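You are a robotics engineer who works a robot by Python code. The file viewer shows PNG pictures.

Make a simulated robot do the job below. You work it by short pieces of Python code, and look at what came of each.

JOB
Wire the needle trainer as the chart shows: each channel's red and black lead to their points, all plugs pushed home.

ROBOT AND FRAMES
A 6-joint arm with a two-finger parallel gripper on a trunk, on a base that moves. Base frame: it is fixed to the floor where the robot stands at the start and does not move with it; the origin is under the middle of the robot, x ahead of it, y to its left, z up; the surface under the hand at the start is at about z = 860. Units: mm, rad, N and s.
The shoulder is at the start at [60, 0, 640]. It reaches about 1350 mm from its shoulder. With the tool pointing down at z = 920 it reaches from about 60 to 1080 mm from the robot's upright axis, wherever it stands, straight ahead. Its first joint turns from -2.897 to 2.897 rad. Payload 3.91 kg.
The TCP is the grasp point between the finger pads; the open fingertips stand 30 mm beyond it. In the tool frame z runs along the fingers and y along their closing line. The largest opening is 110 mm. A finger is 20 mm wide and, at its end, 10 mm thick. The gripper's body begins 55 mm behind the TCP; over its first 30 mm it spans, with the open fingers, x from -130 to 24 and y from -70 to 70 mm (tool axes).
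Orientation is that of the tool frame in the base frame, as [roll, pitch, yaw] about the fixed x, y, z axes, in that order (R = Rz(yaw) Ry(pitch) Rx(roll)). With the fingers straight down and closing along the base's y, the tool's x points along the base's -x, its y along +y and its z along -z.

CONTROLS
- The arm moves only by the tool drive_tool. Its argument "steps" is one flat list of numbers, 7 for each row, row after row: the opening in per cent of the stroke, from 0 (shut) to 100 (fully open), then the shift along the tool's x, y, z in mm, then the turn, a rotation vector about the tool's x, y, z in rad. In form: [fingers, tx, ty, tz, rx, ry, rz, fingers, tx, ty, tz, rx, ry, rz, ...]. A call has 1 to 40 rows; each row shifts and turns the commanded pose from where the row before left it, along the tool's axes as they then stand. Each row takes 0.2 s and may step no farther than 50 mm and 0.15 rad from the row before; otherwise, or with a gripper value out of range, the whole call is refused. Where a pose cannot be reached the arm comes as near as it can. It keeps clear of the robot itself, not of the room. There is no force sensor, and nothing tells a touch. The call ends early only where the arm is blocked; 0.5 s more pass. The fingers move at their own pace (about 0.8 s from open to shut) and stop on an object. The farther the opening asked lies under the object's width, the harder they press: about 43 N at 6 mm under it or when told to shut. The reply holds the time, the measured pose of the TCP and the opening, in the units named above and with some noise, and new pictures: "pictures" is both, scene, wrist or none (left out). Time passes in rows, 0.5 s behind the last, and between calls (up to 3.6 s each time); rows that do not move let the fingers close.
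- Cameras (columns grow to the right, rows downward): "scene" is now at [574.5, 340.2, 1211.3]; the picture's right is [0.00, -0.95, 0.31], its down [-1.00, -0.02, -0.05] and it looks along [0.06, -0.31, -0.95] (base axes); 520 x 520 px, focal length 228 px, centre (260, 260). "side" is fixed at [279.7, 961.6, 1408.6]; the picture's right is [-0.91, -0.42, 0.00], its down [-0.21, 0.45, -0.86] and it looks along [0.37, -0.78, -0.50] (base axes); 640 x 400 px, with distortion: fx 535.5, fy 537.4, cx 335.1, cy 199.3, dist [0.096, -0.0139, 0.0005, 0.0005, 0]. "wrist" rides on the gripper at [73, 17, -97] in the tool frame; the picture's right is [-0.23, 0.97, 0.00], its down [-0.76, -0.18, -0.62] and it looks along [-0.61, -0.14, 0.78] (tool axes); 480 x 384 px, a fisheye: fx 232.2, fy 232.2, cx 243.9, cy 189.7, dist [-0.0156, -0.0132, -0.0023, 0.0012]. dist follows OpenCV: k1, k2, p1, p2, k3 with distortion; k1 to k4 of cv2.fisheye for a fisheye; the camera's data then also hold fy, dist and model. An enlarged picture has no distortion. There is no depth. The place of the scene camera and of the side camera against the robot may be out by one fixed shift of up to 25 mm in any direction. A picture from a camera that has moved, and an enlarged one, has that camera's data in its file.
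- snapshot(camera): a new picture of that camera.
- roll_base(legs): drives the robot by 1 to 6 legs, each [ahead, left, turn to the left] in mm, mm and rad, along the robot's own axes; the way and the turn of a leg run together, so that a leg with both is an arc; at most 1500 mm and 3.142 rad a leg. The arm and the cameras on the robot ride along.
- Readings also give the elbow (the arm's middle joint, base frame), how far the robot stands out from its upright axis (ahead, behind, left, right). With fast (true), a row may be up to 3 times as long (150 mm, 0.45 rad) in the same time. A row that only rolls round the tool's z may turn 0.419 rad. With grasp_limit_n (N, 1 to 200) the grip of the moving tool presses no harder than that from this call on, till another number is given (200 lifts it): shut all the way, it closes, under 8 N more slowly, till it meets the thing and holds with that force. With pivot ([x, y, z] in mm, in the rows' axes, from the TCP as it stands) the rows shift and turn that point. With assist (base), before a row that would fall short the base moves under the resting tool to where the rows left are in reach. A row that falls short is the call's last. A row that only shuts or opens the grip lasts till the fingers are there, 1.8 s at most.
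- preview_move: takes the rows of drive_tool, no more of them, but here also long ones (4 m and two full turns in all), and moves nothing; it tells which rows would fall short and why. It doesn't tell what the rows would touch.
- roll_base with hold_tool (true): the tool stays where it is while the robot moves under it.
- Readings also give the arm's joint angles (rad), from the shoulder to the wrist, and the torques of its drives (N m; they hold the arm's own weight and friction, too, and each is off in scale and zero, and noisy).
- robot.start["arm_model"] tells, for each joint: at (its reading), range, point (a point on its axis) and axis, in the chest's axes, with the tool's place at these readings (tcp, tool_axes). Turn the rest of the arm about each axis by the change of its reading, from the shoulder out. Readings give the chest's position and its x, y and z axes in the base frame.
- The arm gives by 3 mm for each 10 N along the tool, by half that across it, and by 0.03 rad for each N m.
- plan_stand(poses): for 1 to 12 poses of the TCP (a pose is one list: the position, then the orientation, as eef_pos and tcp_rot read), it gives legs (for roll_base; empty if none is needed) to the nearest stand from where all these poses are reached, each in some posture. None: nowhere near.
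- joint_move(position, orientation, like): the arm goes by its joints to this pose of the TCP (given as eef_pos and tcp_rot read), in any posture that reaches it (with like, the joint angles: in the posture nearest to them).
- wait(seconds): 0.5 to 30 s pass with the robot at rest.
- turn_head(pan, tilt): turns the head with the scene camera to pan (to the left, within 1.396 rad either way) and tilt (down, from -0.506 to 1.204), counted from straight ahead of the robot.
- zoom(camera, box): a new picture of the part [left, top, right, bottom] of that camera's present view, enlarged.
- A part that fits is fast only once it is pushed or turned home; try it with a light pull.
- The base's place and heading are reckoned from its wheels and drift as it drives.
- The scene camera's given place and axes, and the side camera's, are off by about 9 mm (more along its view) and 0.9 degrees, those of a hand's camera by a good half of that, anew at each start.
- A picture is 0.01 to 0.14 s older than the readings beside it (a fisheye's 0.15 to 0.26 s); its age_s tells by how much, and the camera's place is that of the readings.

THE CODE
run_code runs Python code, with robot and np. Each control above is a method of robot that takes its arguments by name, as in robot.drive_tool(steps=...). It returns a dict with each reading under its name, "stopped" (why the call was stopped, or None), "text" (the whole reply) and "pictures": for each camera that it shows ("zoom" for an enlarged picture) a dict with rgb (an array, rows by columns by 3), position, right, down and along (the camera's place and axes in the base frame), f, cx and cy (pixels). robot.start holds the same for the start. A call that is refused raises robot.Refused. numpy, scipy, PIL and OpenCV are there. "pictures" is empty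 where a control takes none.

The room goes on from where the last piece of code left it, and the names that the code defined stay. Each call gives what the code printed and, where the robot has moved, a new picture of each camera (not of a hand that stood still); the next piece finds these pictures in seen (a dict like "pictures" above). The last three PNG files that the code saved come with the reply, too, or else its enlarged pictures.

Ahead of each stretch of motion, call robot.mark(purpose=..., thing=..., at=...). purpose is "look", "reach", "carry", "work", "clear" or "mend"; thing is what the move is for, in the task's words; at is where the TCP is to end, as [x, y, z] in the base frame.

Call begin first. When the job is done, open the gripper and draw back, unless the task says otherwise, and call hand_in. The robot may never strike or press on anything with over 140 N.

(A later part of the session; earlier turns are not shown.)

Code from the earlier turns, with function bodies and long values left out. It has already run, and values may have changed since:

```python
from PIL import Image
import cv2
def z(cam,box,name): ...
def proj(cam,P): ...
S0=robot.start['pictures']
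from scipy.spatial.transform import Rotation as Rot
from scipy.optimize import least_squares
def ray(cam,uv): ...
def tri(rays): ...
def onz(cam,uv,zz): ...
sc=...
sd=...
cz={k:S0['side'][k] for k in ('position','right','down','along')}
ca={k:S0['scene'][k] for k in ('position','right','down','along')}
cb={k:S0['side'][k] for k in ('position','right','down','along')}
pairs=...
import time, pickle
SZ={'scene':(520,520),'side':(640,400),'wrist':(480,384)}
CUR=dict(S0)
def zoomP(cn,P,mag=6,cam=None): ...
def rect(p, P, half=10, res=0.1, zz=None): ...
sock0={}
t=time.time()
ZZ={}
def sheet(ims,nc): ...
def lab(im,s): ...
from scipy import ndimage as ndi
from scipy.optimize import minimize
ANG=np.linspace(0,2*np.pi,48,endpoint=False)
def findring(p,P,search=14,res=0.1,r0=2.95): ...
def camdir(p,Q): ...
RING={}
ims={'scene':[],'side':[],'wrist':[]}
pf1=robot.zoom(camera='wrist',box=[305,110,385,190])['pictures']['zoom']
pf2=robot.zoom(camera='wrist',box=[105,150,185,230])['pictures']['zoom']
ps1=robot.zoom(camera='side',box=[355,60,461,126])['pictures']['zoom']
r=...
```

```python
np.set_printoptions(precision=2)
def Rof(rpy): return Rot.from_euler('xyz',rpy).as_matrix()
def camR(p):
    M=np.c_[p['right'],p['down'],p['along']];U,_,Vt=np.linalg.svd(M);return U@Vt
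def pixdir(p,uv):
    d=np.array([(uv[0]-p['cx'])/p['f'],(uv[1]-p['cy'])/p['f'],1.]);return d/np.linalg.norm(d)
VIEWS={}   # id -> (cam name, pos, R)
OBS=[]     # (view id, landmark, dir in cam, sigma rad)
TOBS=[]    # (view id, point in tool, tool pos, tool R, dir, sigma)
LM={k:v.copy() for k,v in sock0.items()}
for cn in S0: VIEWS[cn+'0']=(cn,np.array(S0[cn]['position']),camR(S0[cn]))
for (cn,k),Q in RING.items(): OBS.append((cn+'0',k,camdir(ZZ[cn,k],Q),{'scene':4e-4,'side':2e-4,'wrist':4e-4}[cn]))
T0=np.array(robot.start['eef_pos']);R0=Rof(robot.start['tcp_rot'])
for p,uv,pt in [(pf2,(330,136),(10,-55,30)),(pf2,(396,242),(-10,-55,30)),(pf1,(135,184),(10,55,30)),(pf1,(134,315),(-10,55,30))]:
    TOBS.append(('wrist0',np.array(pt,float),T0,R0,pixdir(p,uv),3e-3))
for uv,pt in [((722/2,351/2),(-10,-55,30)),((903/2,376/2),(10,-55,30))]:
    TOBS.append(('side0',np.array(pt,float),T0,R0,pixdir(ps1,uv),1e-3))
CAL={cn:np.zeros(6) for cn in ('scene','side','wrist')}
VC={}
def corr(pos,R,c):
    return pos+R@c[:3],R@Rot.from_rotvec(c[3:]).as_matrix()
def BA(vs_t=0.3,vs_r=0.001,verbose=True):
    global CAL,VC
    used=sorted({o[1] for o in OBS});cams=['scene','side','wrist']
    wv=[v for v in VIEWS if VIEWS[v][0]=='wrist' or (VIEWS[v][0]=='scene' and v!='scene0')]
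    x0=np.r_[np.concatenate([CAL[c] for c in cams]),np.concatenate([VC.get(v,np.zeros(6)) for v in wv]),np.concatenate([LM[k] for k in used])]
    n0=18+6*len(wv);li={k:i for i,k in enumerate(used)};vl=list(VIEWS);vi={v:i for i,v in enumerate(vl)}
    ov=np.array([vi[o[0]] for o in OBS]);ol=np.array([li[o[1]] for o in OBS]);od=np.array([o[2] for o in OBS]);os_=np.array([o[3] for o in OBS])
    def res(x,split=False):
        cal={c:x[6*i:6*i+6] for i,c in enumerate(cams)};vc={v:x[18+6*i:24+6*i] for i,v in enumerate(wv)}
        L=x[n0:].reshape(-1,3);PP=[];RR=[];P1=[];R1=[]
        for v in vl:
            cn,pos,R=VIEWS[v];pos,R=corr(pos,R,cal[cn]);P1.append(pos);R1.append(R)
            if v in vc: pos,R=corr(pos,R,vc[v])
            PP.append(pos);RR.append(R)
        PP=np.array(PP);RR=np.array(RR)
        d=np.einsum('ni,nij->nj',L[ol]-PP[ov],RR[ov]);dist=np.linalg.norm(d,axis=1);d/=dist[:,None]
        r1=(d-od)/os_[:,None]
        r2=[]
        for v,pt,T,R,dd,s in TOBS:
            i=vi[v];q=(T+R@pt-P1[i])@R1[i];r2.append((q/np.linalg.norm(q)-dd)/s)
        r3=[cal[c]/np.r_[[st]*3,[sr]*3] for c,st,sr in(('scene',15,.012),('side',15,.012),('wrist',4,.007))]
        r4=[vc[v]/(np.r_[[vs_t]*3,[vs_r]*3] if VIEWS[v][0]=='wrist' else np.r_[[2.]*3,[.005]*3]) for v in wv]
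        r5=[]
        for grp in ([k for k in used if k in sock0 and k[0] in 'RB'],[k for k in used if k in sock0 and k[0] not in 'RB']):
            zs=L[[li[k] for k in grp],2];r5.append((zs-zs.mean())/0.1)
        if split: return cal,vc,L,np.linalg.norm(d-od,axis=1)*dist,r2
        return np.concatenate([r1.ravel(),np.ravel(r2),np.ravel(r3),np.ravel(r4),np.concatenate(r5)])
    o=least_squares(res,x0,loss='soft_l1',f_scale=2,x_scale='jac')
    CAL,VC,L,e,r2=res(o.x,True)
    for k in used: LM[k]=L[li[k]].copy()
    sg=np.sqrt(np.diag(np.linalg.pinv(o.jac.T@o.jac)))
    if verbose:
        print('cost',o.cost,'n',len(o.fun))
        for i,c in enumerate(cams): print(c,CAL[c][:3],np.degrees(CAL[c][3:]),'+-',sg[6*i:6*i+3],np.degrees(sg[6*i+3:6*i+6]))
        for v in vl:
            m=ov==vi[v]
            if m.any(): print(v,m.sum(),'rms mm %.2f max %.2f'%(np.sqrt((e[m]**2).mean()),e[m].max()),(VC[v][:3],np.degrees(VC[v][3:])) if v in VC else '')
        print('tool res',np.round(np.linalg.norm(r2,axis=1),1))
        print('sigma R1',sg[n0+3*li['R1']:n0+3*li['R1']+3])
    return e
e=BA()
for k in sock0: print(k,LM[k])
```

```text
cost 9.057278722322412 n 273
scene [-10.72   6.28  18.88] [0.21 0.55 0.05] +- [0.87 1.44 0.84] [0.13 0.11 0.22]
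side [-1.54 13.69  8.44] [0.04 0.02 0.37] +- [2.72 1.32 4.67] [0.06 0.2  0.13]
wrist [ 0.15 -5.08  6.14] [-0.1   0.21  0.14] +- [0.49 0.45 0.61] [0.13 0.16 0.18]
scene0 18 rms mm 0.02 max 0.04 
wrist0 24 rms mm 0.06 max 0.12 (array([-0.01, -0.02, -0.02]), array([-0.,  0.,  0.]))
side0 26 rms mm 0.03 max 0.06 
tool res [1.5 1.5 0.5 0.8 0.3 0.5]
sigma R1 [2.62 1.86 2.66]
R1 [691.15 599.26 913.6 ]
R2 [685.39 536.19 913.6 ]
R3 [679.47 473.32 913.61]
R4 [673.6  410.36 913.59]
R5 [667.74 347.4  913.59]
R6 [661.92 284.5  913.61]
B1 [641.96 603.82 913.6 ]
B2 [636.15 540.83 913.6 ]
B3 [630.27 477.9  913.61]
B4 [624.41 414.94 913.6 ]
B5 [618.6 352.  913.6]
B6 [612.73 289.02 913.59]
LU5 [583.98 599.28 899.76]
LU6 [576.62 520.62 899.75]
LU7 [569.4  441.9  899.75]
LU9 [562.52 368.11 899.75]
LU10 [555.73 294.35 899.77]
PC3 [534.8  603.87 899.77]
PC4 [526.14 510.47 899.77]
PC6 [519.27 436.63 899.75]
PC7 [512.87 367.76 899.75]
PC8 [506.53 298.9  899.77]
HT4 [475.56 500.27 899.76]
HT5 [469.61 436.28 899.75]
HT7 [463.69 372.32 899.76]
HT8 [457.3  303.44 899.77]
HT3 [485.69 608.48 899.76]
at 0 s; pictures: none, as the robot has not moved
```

```python
def cal(p,cn,vc=None):
    pos,R=corr(np.array(p['position']),camR(p),CAL[cn])
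    if vc is not None: pos,R=corr(pos,R,vc)
    q=dict(p);q.update(position=pos,right=R[:,0],down=R[:,1],along=R[:,2]);return q
def zc(cn,P,mag=6):
    p=zoomP(cn,P,mag,cam=cal(CUR[cn],cn));return cal(p,cn)
ca_=cal(ca,'scene');cb_=cal(cb,'side')
PL0={}
for k,(a,b) in pairs.items():
    P,e=tri([ray(ca_,a),ray(cb_,b)]);print(k,P,np.round(e,1));PL0[k]=P
PL0['n1']=onz(ca_,(158,95),872)
pa=zc('scene',PL0['n8']);pb=zc('side',PL0['n8']);pc=zc('wrist',PL0['n8'])
def up(p,P,w=100,s=5):
    u,v=proj(p,P)[0];l=int(u-w);t=int(v-w*0.7);print('crop origin',l,t,'scale',s)
    M=np.array([[s,0,-l*s+(s-1)/2],[0,s,-t*s+(s-1)/2]],float)
    return cv2.warpAffine(p['rgb'],M,(2*w*s,int(1.4*w*s)),flags=cv2.INTER_CUBIC)
Image.fromarray(up(pa,PL0['n8'])).save('a.png');Image.fromarray(up(pb,PL0['n8'])).save('b.png');Image.fromarray(up(pc,PL0['n8'])).save('c.png')
```

```text
n2 [720.8  144.29 875.29] [0.5 0.5]
n3 [695.38 147.99 877.3 ] [0.1 0.1]
n4 [666.57 147.8  876.22] [0.1 0.1]
n5 [631.04 154.45 874.75] [0.3 0.3]
n6 [589.32 156.7  875.7 ] [0.2 0.2]
n7 [550.93 160.94 877.6 ] [0.6 0.6]
n8 [508.12 165.43 876.19] [0.2 0.2]
n9 [473.23 169.99 876.89] [0. 0.]
f1 [ 741.33 -212.94  883.87] [0.7 0.7]
f2 [ 680.02 -208.98  881.52] [0.9 0.9]
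f3 [ 658.19 -216.1   876.  ] [0.4 0.4]
f4 [ 628.14 -209.32  878.24] [0.2 0.2]
f5 [ 586.35 -208.39  875.79] [0.1 0.1]
f6 [ 551.55 -198.77  879.5 ] [0.9 0.9]
f7 [ 512.58 -202.58  875.26] [0.7 0.7]
f8 [ 467.29 -193.31  877.51] [0.7 0.7]
f9 [ 434.09 -195.72  874.88] [1. 1.]
xa [ 785.02 -191.75  873.15] [0.3 0.3]
xb [445.36 -52.08 876.84] [0.2 0.2]
trayNL [443.31 210.33 871.39] [0.8 0.8]
trayFL [ 395.21 -225.64  876.32] [0.3 0.3]
trayFR [ 818.15 -279.58  872.62] [1.1 1.1]
crop origin 159 189 scale 5
crop origin 221 128 scale 5
crop origin 176 199 scale 5
at 0 s; pictures: a.png, b.png, c.png
```

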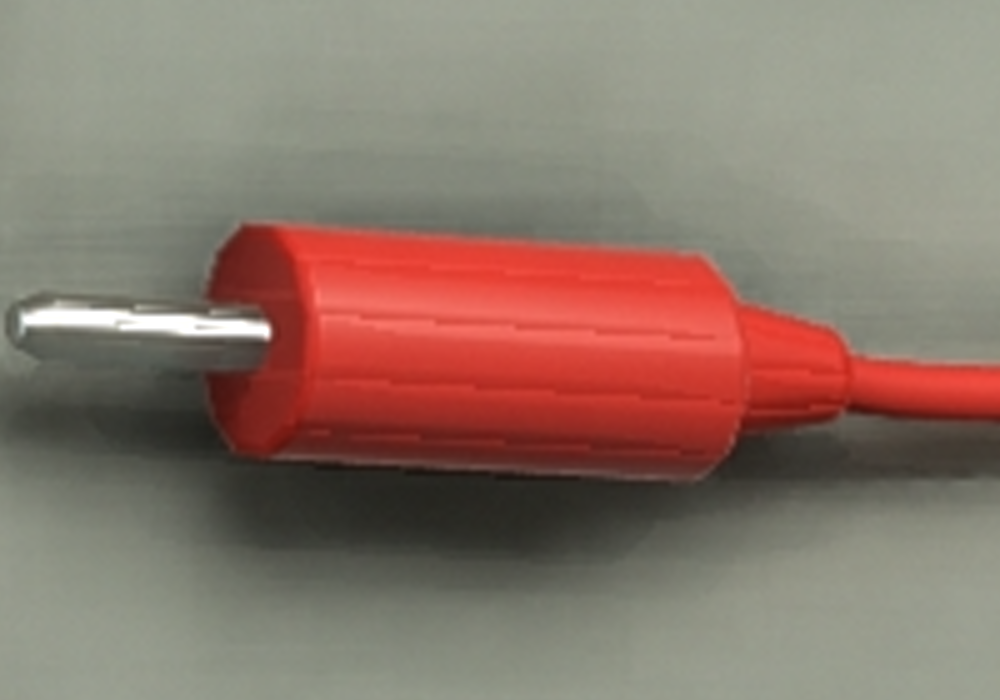

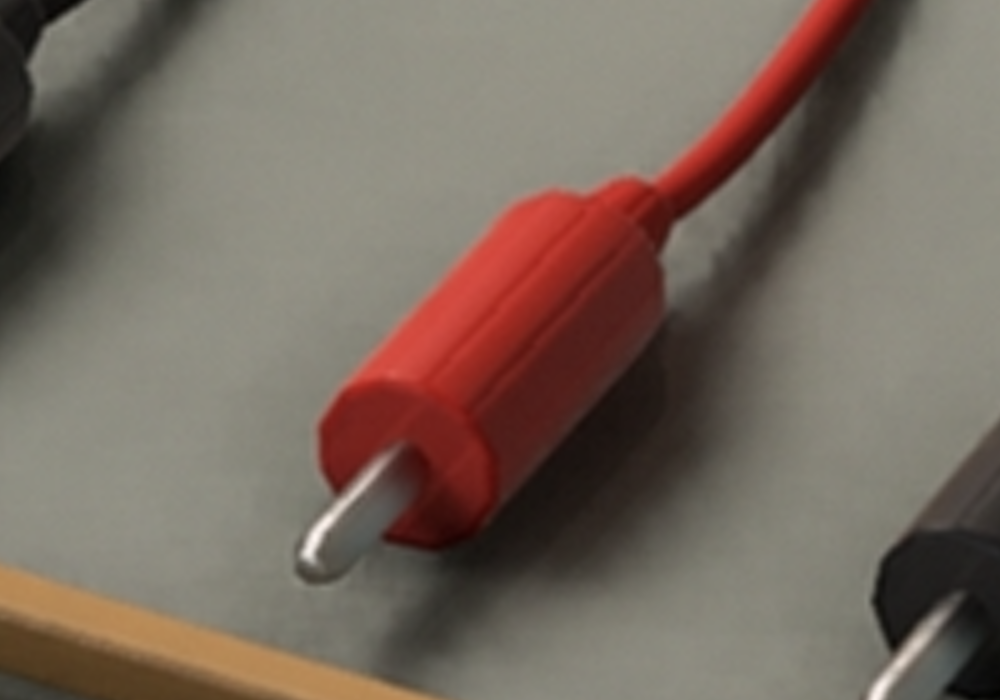

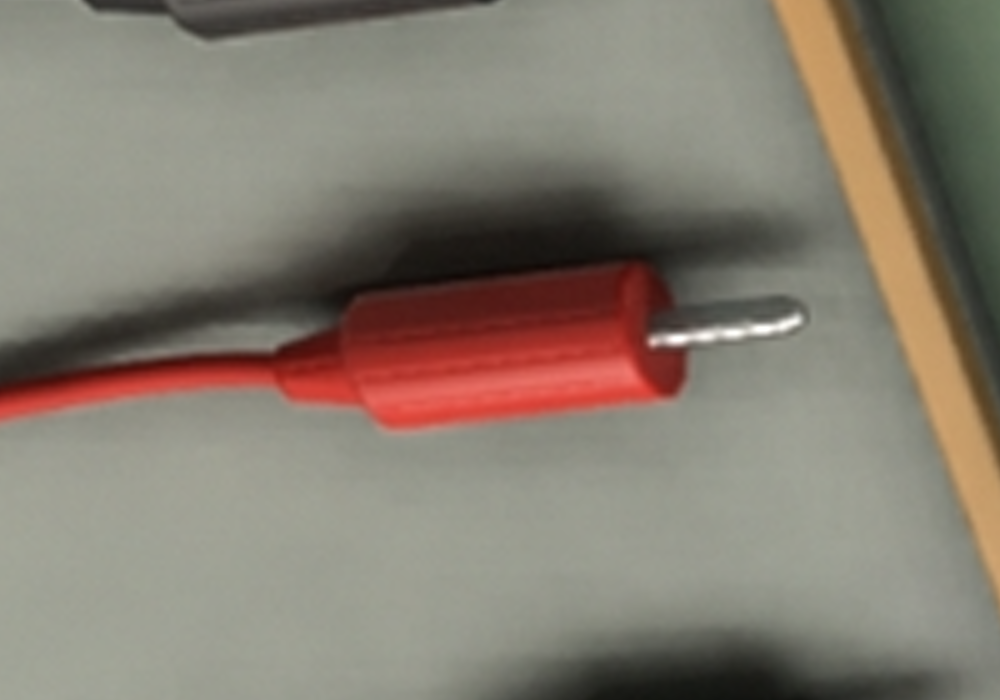

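```python
def uvc(o,uv,s=5): return (o[0]+(uv[0]+.5)/s,o[1]+(uv[1]+.5)/s)
pts={}
for nm,a,b,c in [('tip',(8,326),(312,566),(808,313)),('sh',(255,340),(408,463),(652,330)),('end',(850,385),(660,205),(280,376))]:
    P,e=tri([ray(pa,uvc((159,189),a)),ray(pb,uvc((221,128),b)),ray(pc,uvc((176,199),c))]);pts[nm]=P;print(nm,P,np.round(e,2))
print(np.linalg.norm(pts['tip']-pts['sh']),np.linalg.norm(pts['end']-pts['sh']))
DIM=dict(r=6.8,L=26.,pin=14.,rp=2.,boot=8.)
def unit(v): v=np.array(v,float);return v/np.linalg.norm(v)
def outline(S,u,C,D=None):
    # S shoulder centre, u pin direction, C camera position -> points, outward normals(3D), part ids
    D=D or DIM
    w=C-S;w=w-u*(w@u);dw=np.linalg.norm(w);w/=dw;n=np.cross(u,w)
    P=[];N=[];I=[]
    front=(C-S)@u>0;back=(C-(S-u*D['L']))@u<0
    for sg in(1,-1):
        for r,ts,pid in((D['r'],-np.linspace(1.5,D['L']-1.5,14),0),(D['rp'],np.linspace(2,D['pin']-2.5,7),1)):
            ca_=r/dw;e=w*ca_+sg*n*np.sqrt(1-ca_**2)
            for t in ts: P.append(S+u*t+e*r);N.append(e);I.append(pid)
        for t in np.linspace(.3,.9,4): P.append(S-u*(D['L']+t*D['boot'])+sg*n*(3.9-1.3*t));N.append(sg*n);I.append(4)
    for a in np.radians(np.r_[-75:-24:10,25:76:10]):
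        e=(-w if front else w)*np.cos(a)+n*np.sin(a);P.append(S+e*(D['r']-.15));N.append(unit(e+u));I.append(2)
        e=(-w if back else w)*np.cos(a)+n*np.sin(a);P.append(S-u*D['L']+e*(D['r']-.15));N.append(unit(e-u));I.append(3)
    v=unit(S+u*D['pin']-C);tt=unit(u-v*(u@v));n2=np.cross(v,tt)
    for a in np.radians([-50,-25,0,25,50]):
        e=tt*np.cos(a)+n2*np.sin(a);P.append(S+u*(D['pin']-D['rp'])+e*D['rp']*.95);N.append(e);I.append(5)
    return np.array(P),np.array(N),np.array(I)
def draw(p,S,u,w=None,s=3,extra=None,D=None):
    c=S-u*10;u0,v0=proj(p,c)[0]
    if w is None: w=int(32*p['f']/((c-p['position'])@p['along']))
    s=400/w/2*1.2
    l=u0-w;t=v0-w
    M=np.array([[s,0,-l*s+(s-1)/2],[0,s,-t*s+(s-1)/2]],float)
    im=cv2.warpAffine(p['rgb'],M,(480,480),flags=cv2.INTER_CUBIC)
    P,N,I=outline(S,u,p['position'],D)
    for q in (proj(p,P)-[l,t])*s-.5: cv2.circle(im,(int(q[0]*16),int(q[1]*16)),20,(0,255,0),-1,cv2.LINE_AA,4)
    if extra is not None:
        for q in (proj(p,extra)-[l,t])*s-.5: cv2.circle(im,(int(q[0]*16),int(q[1]*16)),20,(0,120,255),-1,cv2.LINE_AA,4)
    return im
def escore(p,S,u,sig,D=None,parts=None,cap=25):
    key=('g',sig)
    if key not in p:
        pxmm=p['f']/((S-p['position'])@p['along'])
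        im=np.log(p['rgb'].astype(np.float32)+12)*60
        p[key]=(cv2.GaussianBlur(im,(0,0),max(.6,sig*pxmm)),max(.7,sig*pxmm))
    im,h=p[key]
    P,N,I=outline(S,u,p['position'],D)
    if parts is not None: m=np.isin(I,parts);P=P[m];N=N[m];I=I[m]
    a=proj(p,P);b=proj(p,P+N*.1)-a;b/=np.linalg.norm(b,axis=1)[:,None]+1e-9
    q=np.r_[a+b*h,a-b*h]-.5
    val=np.stack([ndi.map_coordinates(im[...,c],[q[:,1],q[:,0]],order=1,mode='nearest') for c in range(3)],1)
    g=np.linalg.norm(val[:len(a)]-val[len(a):],axis=1)
    return np.log1p(g/cap).mean()
def fitplug(ps,S,u,free=(1,1,1,1,1),sigs=(1.0,.5,.2),D=None,parts=None,basis=None):
    S=np.array(S,float);u=unit(u);fr=np.array(free,bool)
    for sig in sigs:
        if basis is None:
            e1=unit(np.cross([0,0,1],u)) if abs(u[2])<.8 else unit(np.cross([0,1,0],u));e2=np.cross(u,e1)
        else: e1,e2=basis
        def mk(y):
            x=np.zeros(5);x[fr]=y
            u2=unit(u+(e1*x[3]+e2*x[4])/15);return S-u*10+u*x[0]+e1*x[1]+e2*x[2]+u2*10,u2
        f=lambda y:-sum(escore(p,*mk(y),sig,D,parts) for p in ps)
        n=fr.sum();o=minimize(f,np.zeros(n),method='Nelder-Mead',options=dict(initial_simplex=np.r_[np.zeros((1,n)),np.eye(n)*sig*1.2],xatol=.02,fatol=1e-4))
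        S,u=mk(o.x)
    return S,u,-o.fun/len(ps)
S,u,sco=fitplug([pa,pb,pc],pts['sh'],pts['tip']-pts['end']);print(S,u,sco)
for k,vals in dict(r=np.arange(6.2,7.5,.1),L=np.arange(24,28,.25),pin=np.arange(12.5,16,.25),rp=np.arange(1.6,2.4,.1)).items():
    ss=[sum(escore(p,S,u,.2,{**DIM,k:v}) for p in(pa,pb,pc)) for v in vals];DIM[k]=float(vals[np.argmax(ss)])
print(DIM)
S,u,sco=fitplug([pa,pb,pc],S,u,sigs=(.3,.2));print(S,u,sco)
Image.fromarray(np.hstack([draw(p,S,u) for p in(pa,pb,pc)])).save('a.png')
```

```text
tip [510.92 193.32 876.29] [0.18 0.2  0.04]
sh [509.45 179.19 875.69] [0.16 0.05 0.14]
end [505.23 145.   875.86] [0.14 0.55 0.52]
14.219807420998237 34.44140714475983
[508.52 179.27 876.03] [0.13 0.99 0.05] 0.46515417098999023
{'r': 6.799999999999998, 'L': 25.25, 'pin': 14.0, 'rp': 2.0000000000000004, 'boot': 8.0}
[508.55 179.24 876.04] [0.12 0.99 0.04] 0.47614343961079914
at 0 s; pictures: a.png
```

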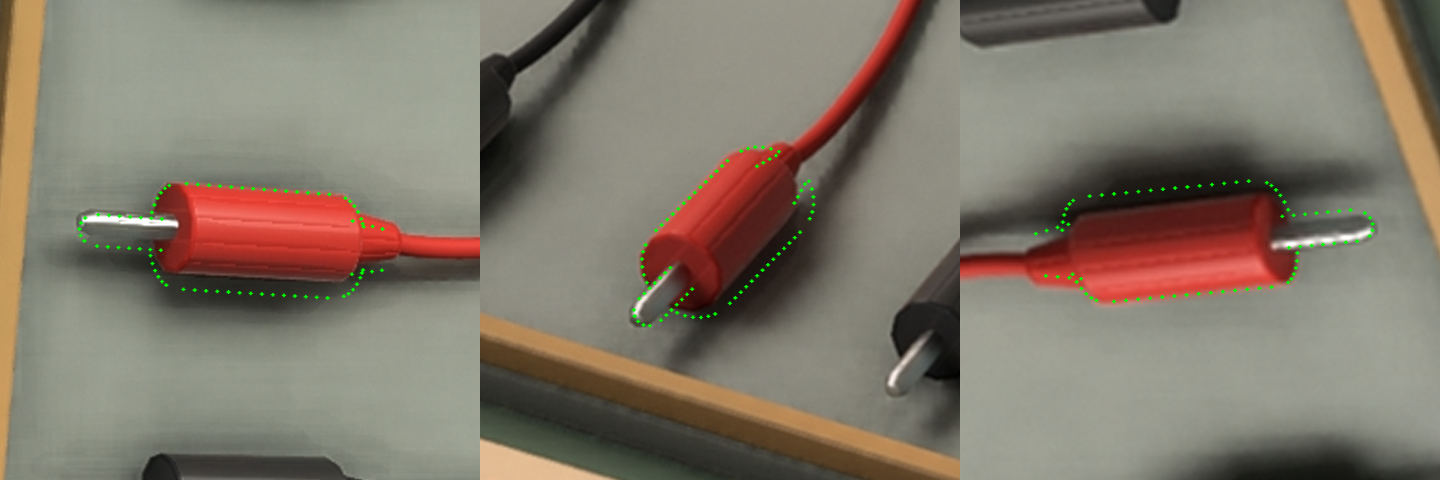

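```python
import inspect
DIM=dict(r=5.7,L=26.,pin=14.,rp=1.75,boot=8.)
def outline(S,u,C,D=None):
    D=D or DIM
    w=C-S;w=w-u*(w@u);dw=np.linalg.norm(w);w/=dw;n=np.cross(u,w)
    P=[];N=[];I=[]
    front=(C-S)@u>0;back=(C-(S-u*D['L']))@u<0
    for sg in(1,-1):
        for r,ts,pid in((D['r'],-np.linspace(1.5,D['L']-1.5,14),0),(D['rp'],np.linspace(2,D['pin']-2.5,7),1)):
            ca_=min(r/dw,.95);e=w*ca_+sg*n*np.sqrt(1-ca_**2)
            for t in ts: P.append(S+u*t+e*r);N.append(e);I.append(pid)
        for t in np.linspace(.3,.9,4): P.append(S-u*(D['L']+t*D['boot'])+sg*n*(3.5-1.2*t));N.append(sg*n);I.append(4)
    for a in np.radians(np.r_[-75:-24:10,25:76:10]):
        e=(-w if front else w)*np.cos(a)+n*np.sin(a);P.append(S+e*(D['r']-.1));N.append(unit(e+u));I.append(2)
        e=(-w if back else w)*np.cos(a)+n*np.sin(a);P.append(S-u*D['L']+e*(D['r']-.1));N.append(unit(e-u));I.append(3)
    v=unit(S+u*D['pin']-C);tt=unit(u-v*(u@v));n2=np.cross(v,tt)
    for a in np.radians([-50,-25,0,25,50]):
        e=tt*np.cos(a)+n2*np.sin(a);P.append(S+u*(D['pin']-D['rp'])+e*D['rp']*.95);N.append(e);I.append(5)
    return np.array(P),np.array(N),np.array(I)
S,u=pts['sh'],unit(pts['tip']-pts['end'])
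for it in range(2):
    S,u,sco=fitplug([pa,pb,pc],S,u,sigs=(.4,.2));print(S,u,sco)
    for k,vals in dict(r=np.arange(5.2,6.4,.05),L=np.arange(24,28,.25),pin=np.arange(12.5,16,.25),rp=np.arange(1.5,2.3,.05)).items():
        ss=[sum(escore(p,S,u,.2,{**DIM,k:v}) for p in(pa,pb,pc)) for v in vals];DIM[k]=float(vals[np.argmax(ss)])
    print(DIM)
Image.fromarray(np.hstack([draw(p,S,u) for p in(pa,pb,pc)])).save('a.png')
PZ={}
for k in PL0:
    if k.startswith('tray'): continue
    P=PL0[k].copy();P[2]=875.7
    if k=='n1': P=onz(ca_,(158,95),875.7);PL0[k]=P
    PZ[k]=[zc('scene',PL0[k]),zc('side',PL0[k])]
ims=[lab(rect(PZ[k][0],np.r_[PL0[k][:2],875.7],half=35,res=.3)[:232,:232],k) for k in sorted(PZ)]
Image.fromarray(sheet(ims,6)).save('b.png')
```

```text
[509.27 179.59 875.89] [0.1  0.99 0.02] 0.6949057579040527
{'r': 5.749999999999998, 'L': 25.75, 'pin': 13.25, 'rp': 1.6, 'boot': 8.0}
[509.33 179.46 875.81] [0.1  0.99 0.02] 0.7272753715515137
{'r': 5.749999999999998, 'L': 25.5, 'pin': 13.25, 'rp': 1.55, 'boot': 8.0}
at 0 s; pictures: a.png, b.png
```

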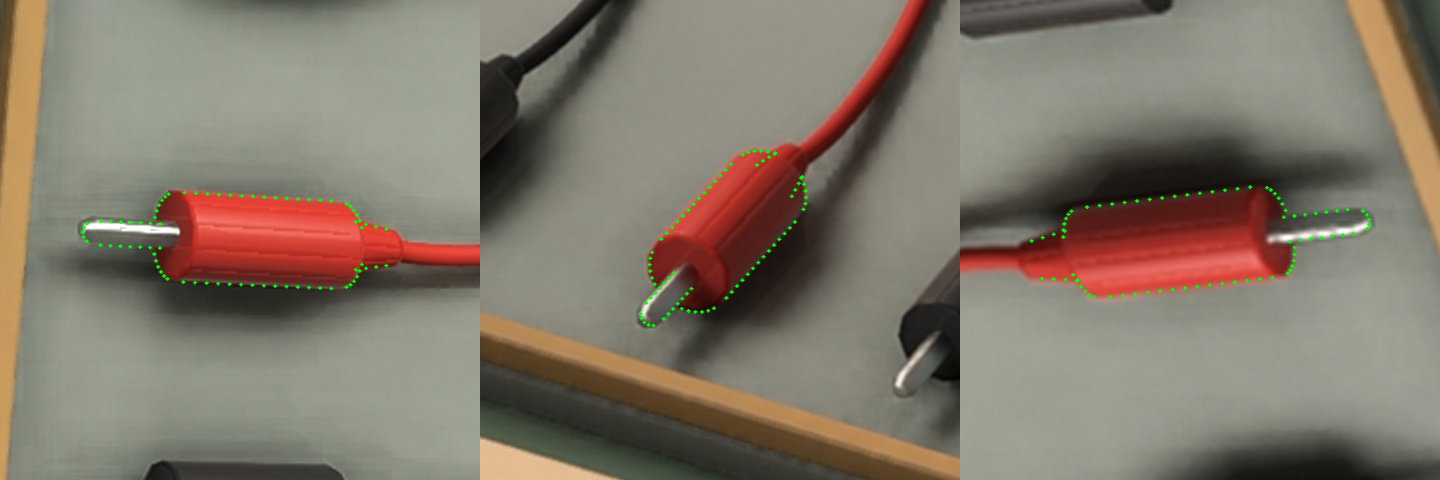

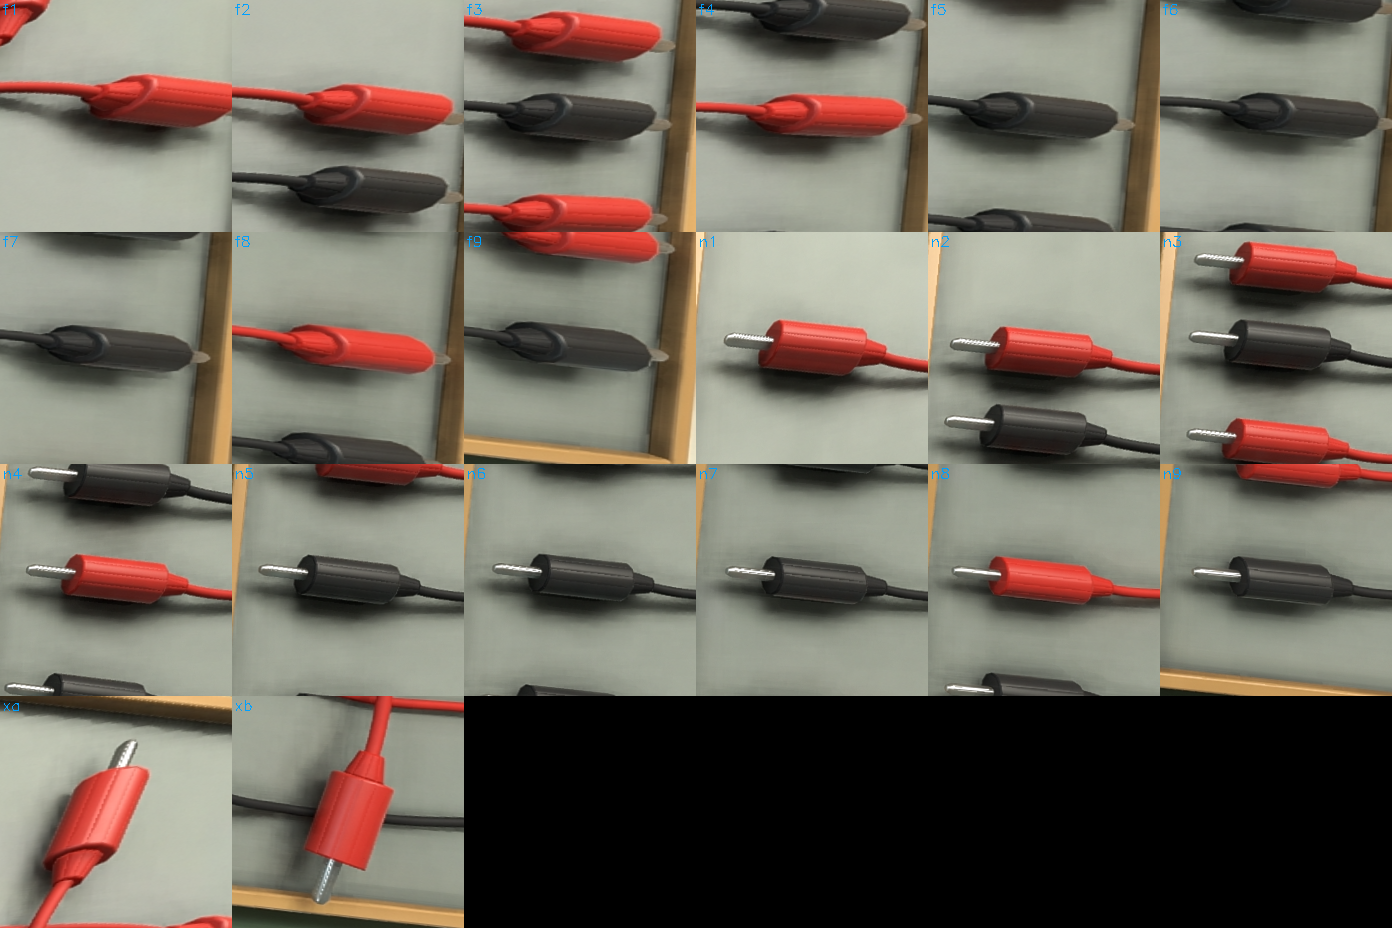

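```python
DIM=dict(r=5.75,L=25.7,pin=13.8,rp=1.8,boot=8.)
PLUG={};ims=[]
for k in sorted(PZ):
    u={'n':(0.09,1,0),'f':(-0.09,-1,0)}.get(k[0]) or {'xa':(.93,-.36,0),'xb':(-.98,.2,0)}[k];u=unit(u)
    c=PL0[k].copy();zz=875.7 if k!='xb' else 877.5
    c=onz(ca_,proj(ca_,c)[0],zz)
    ps=PZ[k] if k!='n1' else PZ[k][:1]
    best=None
    for du in(-3,0,3):
        r_=fitplug(ps,c+u*(13+du),u,free=(1,1,0,1,0),sigs=(1,.4))
        if best is None or r_[2]>best[2]:best=r_
    S,u,s=fitplug(ps,best[0],best[1],free=(1,1,1,1,1) if k!='n1' else (1,1,0,1,0),sigs=(.4,.2))
    PLUG[k]=(S,u);print(k,S,u,'yaw %.1f pitch %.1f'%(np.degrees(np.arctan2(u[1],u[0])),np.degrees(np.arcsin(u[2]))),round(s,2))
    ims+= [lab(cv2.resize(draw(p,S,u),(200,200),interpolation=cv2.INTER_AREA),k) for p in PZ[k]]
Image.fromarray(sheet(ims,8)).save('a.png')
# cable height: red lead 8 seen in scene and side
for P in [(497,60,872),(492,0,872),(475,-130,872)]:
    p1=zc('scene',P);p2=zc('side',P);out=[]
    for p in(p1,p2):
        im=rect(p,np.array(P,float),half=14,res=.1).astype(float);red=np.clip(im[...,0]-im[...,1]-25,0,None)[:,120:160].sum(1)
        out.append(P[0]-((red*np.arange(280)).sum()/red.sum()-139.5)*.1)
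    d1=np.array(P)-p1['position'];d2=np.array(P)-p2['position']
    # cable runs along (0.09,1): lateral slope of both rays
    n=unit([1,-0.09,0]);s1=(d1@n)/d1[2];s2=(d2@n)/d2[2]
    print(P,out,'z',P[2]+(out[1]-out[0])/(s1-s2))
```

```text
f1 [ 743.8  -237.99  876.75] [-0.1  -0.99 -0.01] yaw -95.8 pitch -0.5 0.69
f2 [ 680.37 -229.07  876.04] [-0.11 -0.99 -0.03] yaw -96.2 pitch -1.6 0.67
f3 [ 656.38 -227.19  876.28] [-0.09 -1.   -0.01] yaw -95.2 pitch -0.8 0.69
f4 [ 627.73 -226.86  875.81] [-0.03 -1.   -0.01] yaw -91.9 pitch -0.5 0.64
f5 [ 585.07 -219.39  876.16] [-0.1  -0.99 -0.02] yaw -95.9 pitch -0.9 0.68
f6 [ 550.48 -219.82  875.49] [-0.1  -1.   -0.01] yaw -95.5 pitch -0.7 0.65
f7 [ 511.12 -215.86  875.45] [-0.1  -1.   -0.01] yaw -95.5 pitch -0.7 0.66
f8 [ 465.49 -209.7   875.21] [-0.11 -0.99 -0.02] yaw -96.4 pitch -0.9 0.58
f9 [ 433.15 -208.    875.18] [-0.11 -0.99 -0.01] yaw -96.1 pitch -0.6 0.64
n1 [785.57 148.8  875.7 ] [0.1  0.99 0.  ] yaw 84.2 pitch 0.0 0.76
n2 [720.81 159.01 875.98] [0.1  1.   0.01] yaw 84.4 pitch 0.8 0.81
n3 [697.33 160.85 876.21] [0.09 1.   0.01] yaw 84.7 pitch 0.6 0.84
n4 [668.03 161.31 876.03] [0.09 1.   0.03] yaw 84.8 pitch 1.6 0.82
n5 [632.6  167.98 876.03] [0.11 0.99 0.01] yaw 83.5 pitch 0.6 0.88
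n6 [591.54 169.33 875.7 ] [0.11 0.99 0.  ] yaw 83.6 pitch 0.2 0.89
n7 [552.06 173.37 875.99] [0.1  1.   0.02] yaw 84.5 pitch 1.3 0.82
n8 [509.3  179.7  875.95] [0.1  0.99 0.02] yaw 84.3 pitch 1.1 0.68
n9 [474.18 181.63 875.8 ] [0.09 1.   0.02] yaw 84.8 pitch 1.3 0.72
xa [ 792.55 -187.38  877.48] [ 0.89 -0.45 -0.04] yaw -26.6 pitch -2.3 0.75
xb [432.33 -43.94 878.84] [-0.95  0.32 -0.01] yaw 161.1 pitch -0.4 0.66
(497, 60, 872) [np.float64(503.719098949696), np.float64(503.59887541980936)] z 871.8317292269967
(492, 0, 872) [np.float64(491.43511068113435), np.float64(491.2225259009009)] z 871.7022522531935
(475, -130, 872) [np.float64(473.22287593705784), np.float64(473.1617261360171)] z 871.9151227733137
at 0 s; pictures: a.png
```

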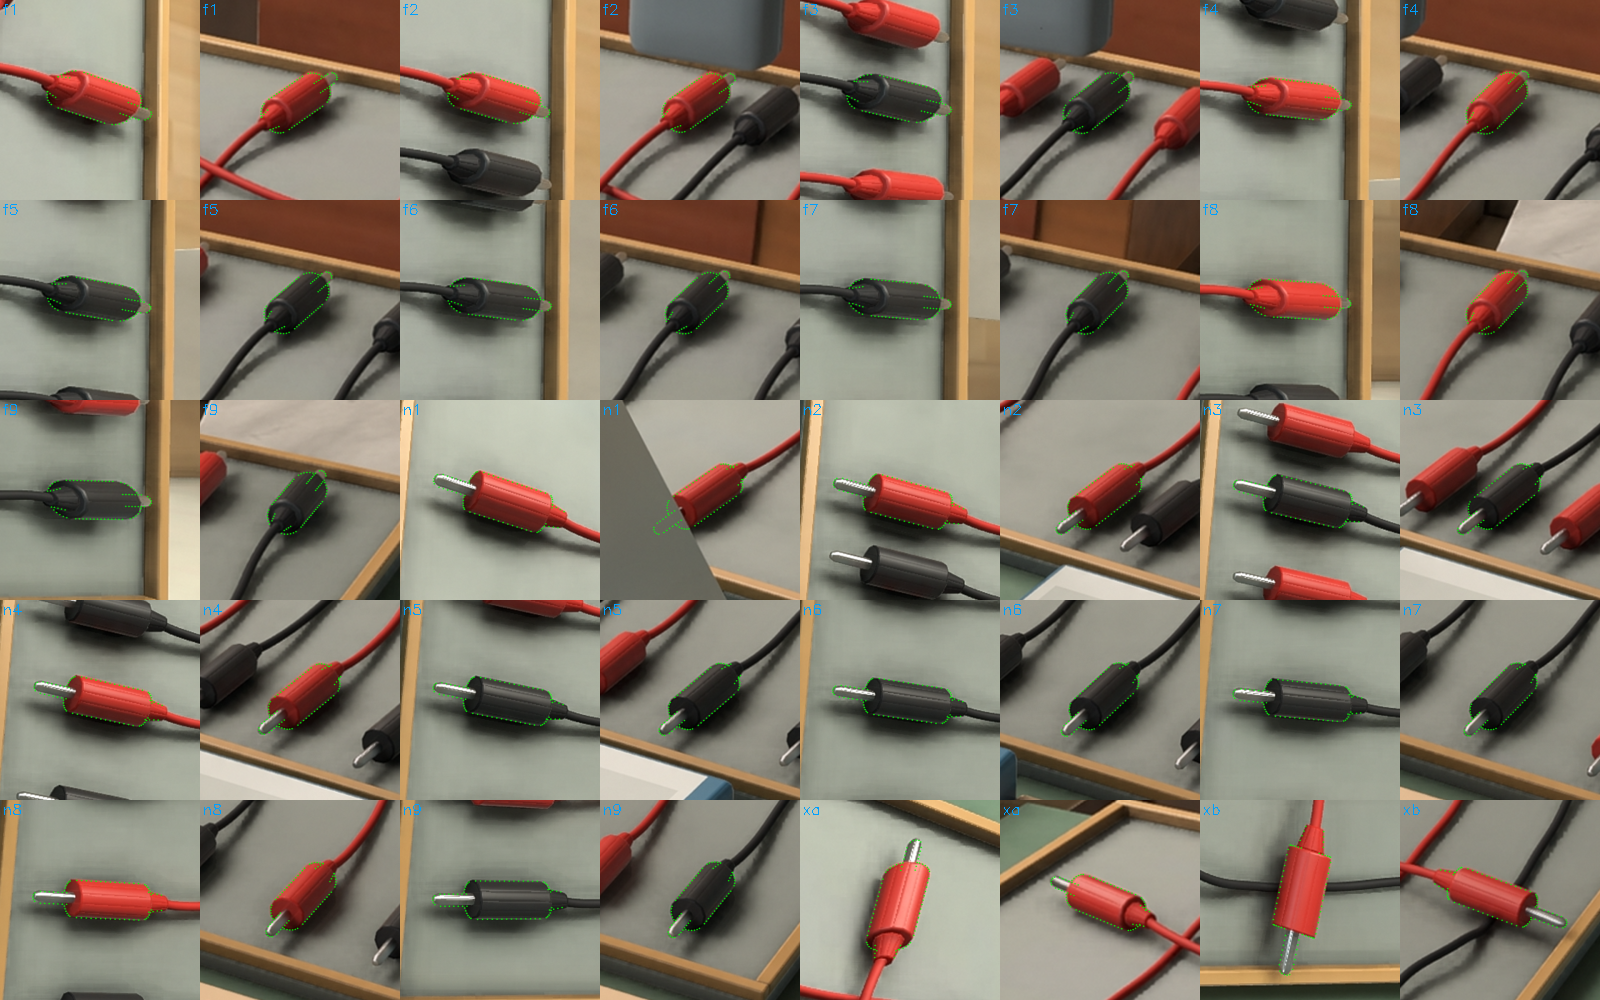

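```python
sc0=cal(S0['scene'],'scene');sd0=cal(S0['side'],'side');wr0=cal(S0['wrist'],'wrist')
Q=np.array([tri([ray(sc0,a),ray(sd0,b)])[0] for a,b in [((223,104),(247,193)),((79,55),(190,230)),((232,37),(230,161)),((227,73),(238,177)),((68,19),(180,212))]]);print(Q)
yawB=np.arctan2(*(LM['R1']-LM['R6'])[:2]);print('board yaw',-np.degrees(yawB))
EX=np.array([np.cos(yawB),-np.sin(yawB),0]);EY=np.array([np.sin(yawB),np.cos(yawB),0])
k_=np.polyfit(Q[:,2],Q@EX,1);print('chart: a = %.3f z + %.1f'%tuple(k_),np.degrees(np.arctan(k_[0])))
def onchart(cam,uv):
    o,d=ray(cam,uv);t=(k_[0]*o[2]+k_[1]-o@EX)/(d@EX-k_[0]*d[2]);return o+t*d
def ab(P): P=np.array(P);return np.array([P@EX,P@EY,P[2]])
for cam,uv in[(sd0,(222,66)),(sd0,(110,372)),(sd0,(0,205)),(sc0,(263,187)),(sc0,(335,0))]: P=onchart(cam,uv);print('chart',P,ab(P))
for nm,cam,uv,zz in[('unit',sd0,(125,347),913.6),('unit',sd0,(187,378),913.6),('unit',sd0,(352,217),913.6),('unit',sd0,(300,203),913.6),('unit',sc0,(263,189),913.6),('unit',sc0,(257,261),913.6),('trainer',sc0,(244,384),899.8),('trainer',sc0,(254,267),899.8),('trainer',sd0,(438,251),899.8),('trainer',wr0,(389,62),899.8),('table',wr0,(397,57),860),('table',sc0,(470,369),860),('table',sc0,(250,384),860),('table',sc0,(471,148),860),('tray',ca_,(127,7),874),('tray',ca_,(83,483),874),('tray',ca_,(438,482),874),('tray',ca_,(441,130),874)]:
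    P=onz(cam,uv,zz);print(nm,P,ab(P))
for k in('R1','R6','B1','LU5','PC3','HT3','HT8'):print(k,ab(LM[k]))
AM=robot.start['arm_model'];CH=np.array(robot.start['chest position']);CA=np.array(robot.start['chest axes']).T
JI=[0,1,3,4,5,6];QA=np.array(AM['at'])[JI];QR=np.array(AM['range'])[JI];JP=np.array(AM['point'])[JI];JA=np.array([unit(AM['axis'][i]) for i in JI])
def fk(q,full=False):
    R=np.eye(3);t=np.zeros(3);pts=[]
    for i in range(6):
        pts.append(CH+CA@(R@JP[i]+t))
        Ri=Rot.from_rotvec(JA[i]*(q[i]-QA[i])).as_matrix();t=t+R@(JP[i]-Ri@JP[i]);R=R@Ri
    P=CH+CA@(R@np.array(AM['tcp'])+t);Rt=CA@R@np.array(AM['tool_axes']).T
    return (P,Rt,np.array(pts)) if full else (P,Rt)
def ik(P,R,q0):
    def f(q):
        p,r=fk(q);return np.r_[(p-P)/300,Rot.from_matrix(r@R.T).as_rotvec()]
    o=least_squares(f,q0,method='lm');return o.x,np.linalg.norm(o.fun)
RD=np.diag([-1.,1,-1])
def ori(psi,tau,rho=0): return Rot.from_euler('ZYX',[psi,tau,rho],degrees=True).as_matrix()@RD
def angs(R): return Rot.from_matrix(R@RD).as_euler('ZYX',degrees=True)
def chain(p0,p1,q):
    for s in np.linspace(0,1,12)[1:]:
        p=np.array(p0)*(1-s)+np.array(p1)*s;q,e=ik(p[:3],ori(p[3],p[4]),q)
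    return q,e
st=[457.7,380.2,1201.7,0,0]
for nm,p in [('xa',(760,-170,890,-27,-55)),('f9',(437,-170,890,-96,-55)),('f1',(745,-200,890,-96,-55)),('n1',(783,110,890,84,-55)),('n9',(470,145,890,84,-55)),('R1',(690,575,955,-95,35)),('R1',(690,575,955,-130,35)),('R6',(660,260,955,-95,35)),('HT4',(475,480,940,-95,35)),('HT4',(475,480,940,-130,35)),('PC8',(506,280,940,-95,35)),('PC8',(506,280,940,-140,35)),('pick2',(520,340,915,-95,-55)),('hang',(600,200,1330,-95,35)),('hang',(500,150,1330,-95,0))]:
    q,e=chain(st,p,QA);print(nm,p,q,round(e,4),'margin',np.min([q-QR[:,0],QR[:,1]-q]).round(2))
```

```text
[[ 755.65  304.54  946.03]
 [ 769.42  437.71  947.2 ]
 [ 780.26  306.04 1000.53]
 [ 768.93  305.42  973.54]
 [ 780.39  437.42  973.37]]
board yaw -5.304802767210854
chart: a = 0.441 z + 307.8 23.784687643275568
chart [ 831.57  229.55 1132.13] [ 806.79  305.45 1132.13]
chart [748.43 637.51 858.72] [686.29 703.97 858.72]
chart [ 846.19  637.93 1079.5 ] [ 783.59  713.43 1079.5 ]
chart [707.55 224.49 853.  ] [683.76 288.95 853.  ]
chart [ 792.98  229.84 1044.89] [ 768.34  302.17 1044.89]
unit [712.94 635.34 913.6 ] [651.15 698.53 913.6 ]
unit [615.3  643.52 913.6 ] [553.17 697.65 913.6 ]
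unit [580.61 254.86 913.6 ] [554.56 307.45 913.6 ]
unit [682.55 250.04 913.6 ] [656.5  312.08 913.6 ]
unit [679.99 246.07 913.6 ] [654.33 307.89 913.6 ]
unit [585.37 254.4  913.6 ] [559.34 307.43 913.6 ]
trainer [429.21 267.39 899.8 ] [402.65 305.93 899.8 ]
trainer [578.11 254.1  899.8 ] [552.15 306.46 899.8 ]
trainer [427.23 270.69 899.8 ] [400.37 309.03 899.8 ]
trainer [457.13 656.   899.8 ] [394.52 695.45 899.8 ]
table [452.71 705.16 860.  ] [385.57 744.   860.  ]
table [ 365.25 -241.64  860.  ] [ 386.02 -206.84  860.  ]
table [408.61 247.79 860.  ] [383.95 284.5  860.  ]
table [ 861.11 -288.08  860.  ] [ 884.06 -207.24  860.  ]
tray [862.52 165.98 874.  ] [843.48 245.01 874.  ]
tray [444.22 211.96 874.  ] [422.73 252.12 874.  ]
tray [ 392.4  -232.05  874.  ] [ 412.18 -194.78  874.  ]
tray [ 817.75 -275.73  874.  ] [ 839.74 -198.95  874.  ]
R1 [632.78 660.59 913.6 ]
R6 [632.78 344.48 913.61]
B1 [583.38 660.59 913.6 ]
LU5 [526.07 650.71 899.76]
PC3 [476.68 650.73 899.77]
HT3 [427.35 650.78 899.76]
HT8 [427.29 344.42 899.77]
xa (760, -170, 890, -27, -55) [ 0.17  0.02  2.06 -1.1   0.28  1.27] 0.0 margin 0.51
f9 (437, -170, 890, -96, -55) [ 0.01 -0.26  2.32 -0.98  1.37  2.03] 0.0 margin 0.24
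f1 (745, -200, 890, -96, -55) [ 0.05  0.25  1.77 -0.99  1.36  1.98] 0.0 margin 0.64
n1 (783, 110, 890, 84, -55) [ 0.08  0.26  1.76  1.01  1.3  -1.93] 0.0 margin 0.71
n9 (470, 145, 890, 84, -55) [ 0.06 -0.26  2.33  1.03  1.26 -1.96] 0.0 margin 0.24
R1 (690, 575, 955, -95, 35) [-0.64  0.31  1.47  0.54  1.    2.08] 0.0 margin 0.92
R1 (690, 575, 955, -130, 35) [-0.72  0.25  1.55  0.13  0.74  2.92] 0.0 margin 0.08
R6 (660, 260, 955, -95, 35) [-0.24  0.04  1.81  0.64  1.15  1.67] 0.0 margin 0.75
HT4 (475, 480, 940, -95, 35) [-0.73 -0.06  1.95  0.54  0.86  2.11] 0.0 margin 0.62
HT4 (475, 480, 940, -130, 35) [-0.85 -0.11  1.99  0.02  0.64  3.11] 0.0 margin -0.11
PC8 (506, 280, 940, -95, 35) [-0.36 -0.19  2.08  0.63  1.06  1.76] 0.0 margin 0.49
PC8 (506, 280, 940, -140, 35) [-0.52 -0.29  2.15  0.16  0.68  2.87] 0.0 margin 0.13
pick2 (520, 340, 915, -95, -55) [-0.82  0.22  1.76 -0.57  1.94  2.49] 0.0 margin 0.07
hang (600, 200, 1330, -95, 35) [-0.16  0.02  1.13  0.61  1.78  2.01] 0.0 margin 0.23
hang (500, 150, 1330, -95, 0) [-0.33 -0.07  1.15 -0.    2.06  1.99] 0.0 margin -0.06
at 0 s; pictures: none, as the robot has not moved
```

```python
from scipy.interpolate import PchipInterpolator,CubicSpline
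ST=dict(P=T0.copy(),R=R0.copy(),g=100.,q=QA.copy(),psi=0.,mP=T0.copy(),mR=R0.copy(),w=110.)
LOG=[]
def W(a,b,z): return EX*a+EY*b+np.array([0,0,z])
def inhand(al,h=4.75,d=18.):
    a=np.radians(al);u=np.array([-np.cos(a),0,np.sin(a)]);v=np.array([np.sin(a),0,np.cos(a)])
    return np.array([10,0,30.])-h*v+d*u,u
def curwp(ref):
    an=angs(ST['R']);an[0]+=360*round((ST['psi']-an[0])/360)
    return np.r_[ST['P']+ST['R']@ref,an,ST['g']]
def plan(wps,ref,vmax=45.,wmax=.135,ease=3.,n=None,vend=None):
    # wps: rows of x,y,z (of tool point ref), psi,tau,rho, opening %
    ref=np.array(ref,float);K=np.array([curwp(ref)]+[np.array(w,float) for w in wps])
    d=np.maximum(np.linalg.norm(np.diff(K[:,:3],axis=0),axis=1)/vmax,np.radians(np.linalg.norm(np.diff(K[:,3:6],axis=0),axis=1))/wmax)+1e-3
    s=np.r_[0,np.cumsum(d**.75)];f=PchipInterpolator(s,K) if len(K)>2 else (lambda x:K[0]+np.outer(np.atleast_1d(x)/s[-1],K[1]-K[0]))
    ss=np.linspace(0,s[-1],400);X=f(ss);Rs=Rot.from_euler('ZYX',X[:,3:6],degrees=True);Rm=Rs.as_matrix()@RD;Pt=X[:,:3]-Rm@ref
    dl=np.maximum(np.maximum(np.linalg.norm(np.diff(Pt,axis=0),axis=1),np.linalg.norm(np.diff(X[:,:3],axis=0),axis=1))/vmax,(Rs[1:]*Rs[:-1].inv()).magnitude()/wmax)+1e-7
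    L=np.r_[0,np.cumsum(dl)];e=min(ease,max(L[-1],1e-3)**.5*ease**.5);N=n or max(1,int(np.ceil(L[-1]+e)))
    tt=np.linspace(0,N,1001);e=min(ease,N/2);v=np.clip(np.minimum(tt,N-tt)/e,0,1);c=np.r_[0,np.cumsum((v[1:]+v[:-1])/2)];c*=L[-1]/c[-1]
    X=f(np.interp(np.interp(np.arange(1,N+1),tt,c),L,ss));X[-1]=K[-1]
    return [(x[:3]-ori(*x[3:6])@ref,ori(*x[3:6]),float(np.clip(x[6],0,100)),x[3]) for x in X]
def rows(tr,P=None,R=None):
    P=ST['P'] if P is None else P;R=ST['R'] if R is None else R;out=[]
    for p,r,g,_ in tr:
        out.append(np.r_[g,R.T@(p-P),Rot.from_matrix(R.T@r).as_rotvec()]);P,R=p,r
    return np.array(out)
def ground(P):
    a=P@EX;b=P@EY;z=np.full(len(P),0.)
    for a0,a1,b0,b1,zz in[(385,884,-207,744,860),(411,846,-201,254,875),(419,838,-193,246,870.1),(400,554,304,699,899.8),(554,657,305,700,913.6),(890,2000,-1500,400,900)]:
        z[(a>a0)&(a<a1)&(b>b0)&(b<b1)]=zz
    return z
def boxpts(x,y,z,n=4): return np.array([[i,j,k] for i in np.linspace(*x,n) for j in np.linspace(*y,n) for k in np.linspace(*z,n)])
HAND=dict(body=boxpts((-24,24),(-70,70),(-170,-55)),orange=boxpts((-130,-70),(-25,25),(-140,-55)),cam=boxpts((58,95),(0,35),(-120,-85)),wrist=boxpts((-50,50),(-50,50),(-260,-160)))
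INS={}
def clear(P,R,g):
    w=max(g*1.1,12)/2;parts=dict(HAND);parts['fing']=np.r_[boxpts((-10,10),(w,w+10),(-50,30),3),boxpts((-10,10),(-w-10,-w),(-50,30),3)]
    out={}
    for k,pts in parts.items():
        Q=P+pts@R.T;c=(Q[:,2]-ground(Q)).min();a=Q@EX;b=Q@EY
        dch=np.max([(0.441*Q[:,2]+307.8-a)*.915,290-b,b-715,Q[:,2]-1137,a-830],axis=0).min();c=min(c,dch)
        for s in INS:
            dd=np.hypot(np.clip(np.linalg.norm(Q[:,:2]-LM[s][:2],axis=1)-6,0,None),np.clip(Q[:,2]-LM[s][2]-36,0,None)).min();c=min(c,dd)
        out[k]=c
    return out
def check(tr):
    q=ST['q'];mg=9;cl={};dq=0
    for i,(p,r,g,_) in enumerate(tr):
        q2,e=ik(p,r,q);dq=max(dq,np.abs(q2-q).max());q=q2;m=np.min([q-QR[:,0],QR[:,1]-q],axis=0)
        if m.min()<mg: mg=m.min();wh=(i,int(m.argmin()))
        if e>1e-4: print('IK fail',i)
        for k,c in clear(p,r,g).items():
            if k not in cl or c<cl[k][0]: cl[k]=(round(float(c),1),i)
    rw=rows(tr);print(len(tr),'rows; max step %.1f mm %.3f rad; joint margin %.2f at %s; max dq %.2f'%(np.linalg.norm(rw[:,1:4],axis=1).max(),np.linalg.norm(rw[:,4:],axis=1).max(),mg,wh,dq),cl)
    return mg,cl
def upd(r,quiet=False):
    ST['mP']=np.array(r['eef_pos']);ST['mR']=Rof(r['tcp_rot']);ST['w']=r['width'];ST['q']=np.array(r['joint angles'])[JI];ST['tq']=np.array(r['joint torques'])[JI]
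    LOG.append((r['time_s'],ST['P'].copy(),ST['R'].copy(),ST['mP'],ST['mR'],ST['w'],ST['q'],ST['tq']))
    for c,p in r.get('pictures',{}).items(): CUR[c]=p
    if not quiet: print('t %.1f'%r['time_s'],'tcp',ST['mP'],'meas-cmd',ST['mP']-ST['P'],'rot',np.degrees(Rot.from_matrix(ST['mR']@ST['R'].T).as_rotvec()),'w',ST['w'],'stopped',r['stopped'])
def run(tr,**kw):
    nch=-(-len(tr)//40);sz=-(-len(tr)//nch)
    for i in range(0,len(tr),sz):
        ch=tr[i:i+sz];r=robot.drive_tool(steps=[round(float(v),5) for v in rows(ch).ravel()],**kw)
        ST['P'],ST['R'],ST['g'],ST['psi']=ch[-1];upd(r)
        if r['stopped']: print(r['text']);raise RuntimeError('stopped')
    return r
def mark(purpose,thing,tr): robot.mark(purpose=purpose,thing=thing,at=[round(float(v),1) for v in tr[-1][0]])
def snap(*cs):
    for c in cs: CUR[c]=robot.snapshot(camera=c)['pictures'][c]
def yaw(u): return np.degrees(np.arctan2(u[1],u[0]))
AL=55.
Sg,ug=inhand(AL);print(Sg,ug)
S,u=PLUG['xa'];S=np.r_[S[:2],875.9]
tr=plan([np.r_[600,60,1075,-14,-30,0,55],np.r_[S+[0,0,55]-u*20,yaw(u),-AL,0,24]],Sg)
check(tr)
print(robot.preview_move(steps=[float(v) for v in rows(tr).ravel()])['text'])
mark('reach','plug of the top red lead',tr);r=run(tr,pictures='both');print(r['text'])
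```

```text
[-4.22  0.   42.02] [-0.57  0.    0.82]
19 rows; max step 42.7 mm 0.070 rad; joint margin 0.21 at (0, 4); max dq 0.13 {'body': (94.2, 18), 'orange': (171.2, 18), 'cam': (53.2, 18), 'wrist': (133.1, 18), 'fing': (56.9, 18)}
every row is in reach
t 5.0 tcp [ 740.8 -164.5  954.4] meas-cmd [-0.96 -2.59  2.03] rot [0.08 0.21 0.04] w 26.1 stopped None
time_s: 5.0
eef_pos: [740.8, -164.5, 954.4]
tcp_rot: [-3.141, 0.956, 2.678]
width: 26.1
joint angles: [0.166, -0.061, 0.0, 2.012, -0.787, 0.347, 0.93]
joint torques: [-0.86, -16.74, -2.43, -16.16, -0.11, -0.25, 0.43]
elbow: [70.3, 1.1, 1236.2]
joints allow a turn about the tool's z of: [2.094, -3.84]
robot x, y, heading: [0.9, -1.2, -0.001]
stands out: [781.0, 305.0, 305.0, 305.0]
chest position: [60.7, 0.3, 639.0]
chest axes: [[1.0, 0.0, -0.0027], [0.0, 1.0, 0.0003], [0.0027, -0.0003, 1.0]]
head pan, tilt: [-0.318, -0.058]
at 5 s; pictures: scene, wrist, side
```

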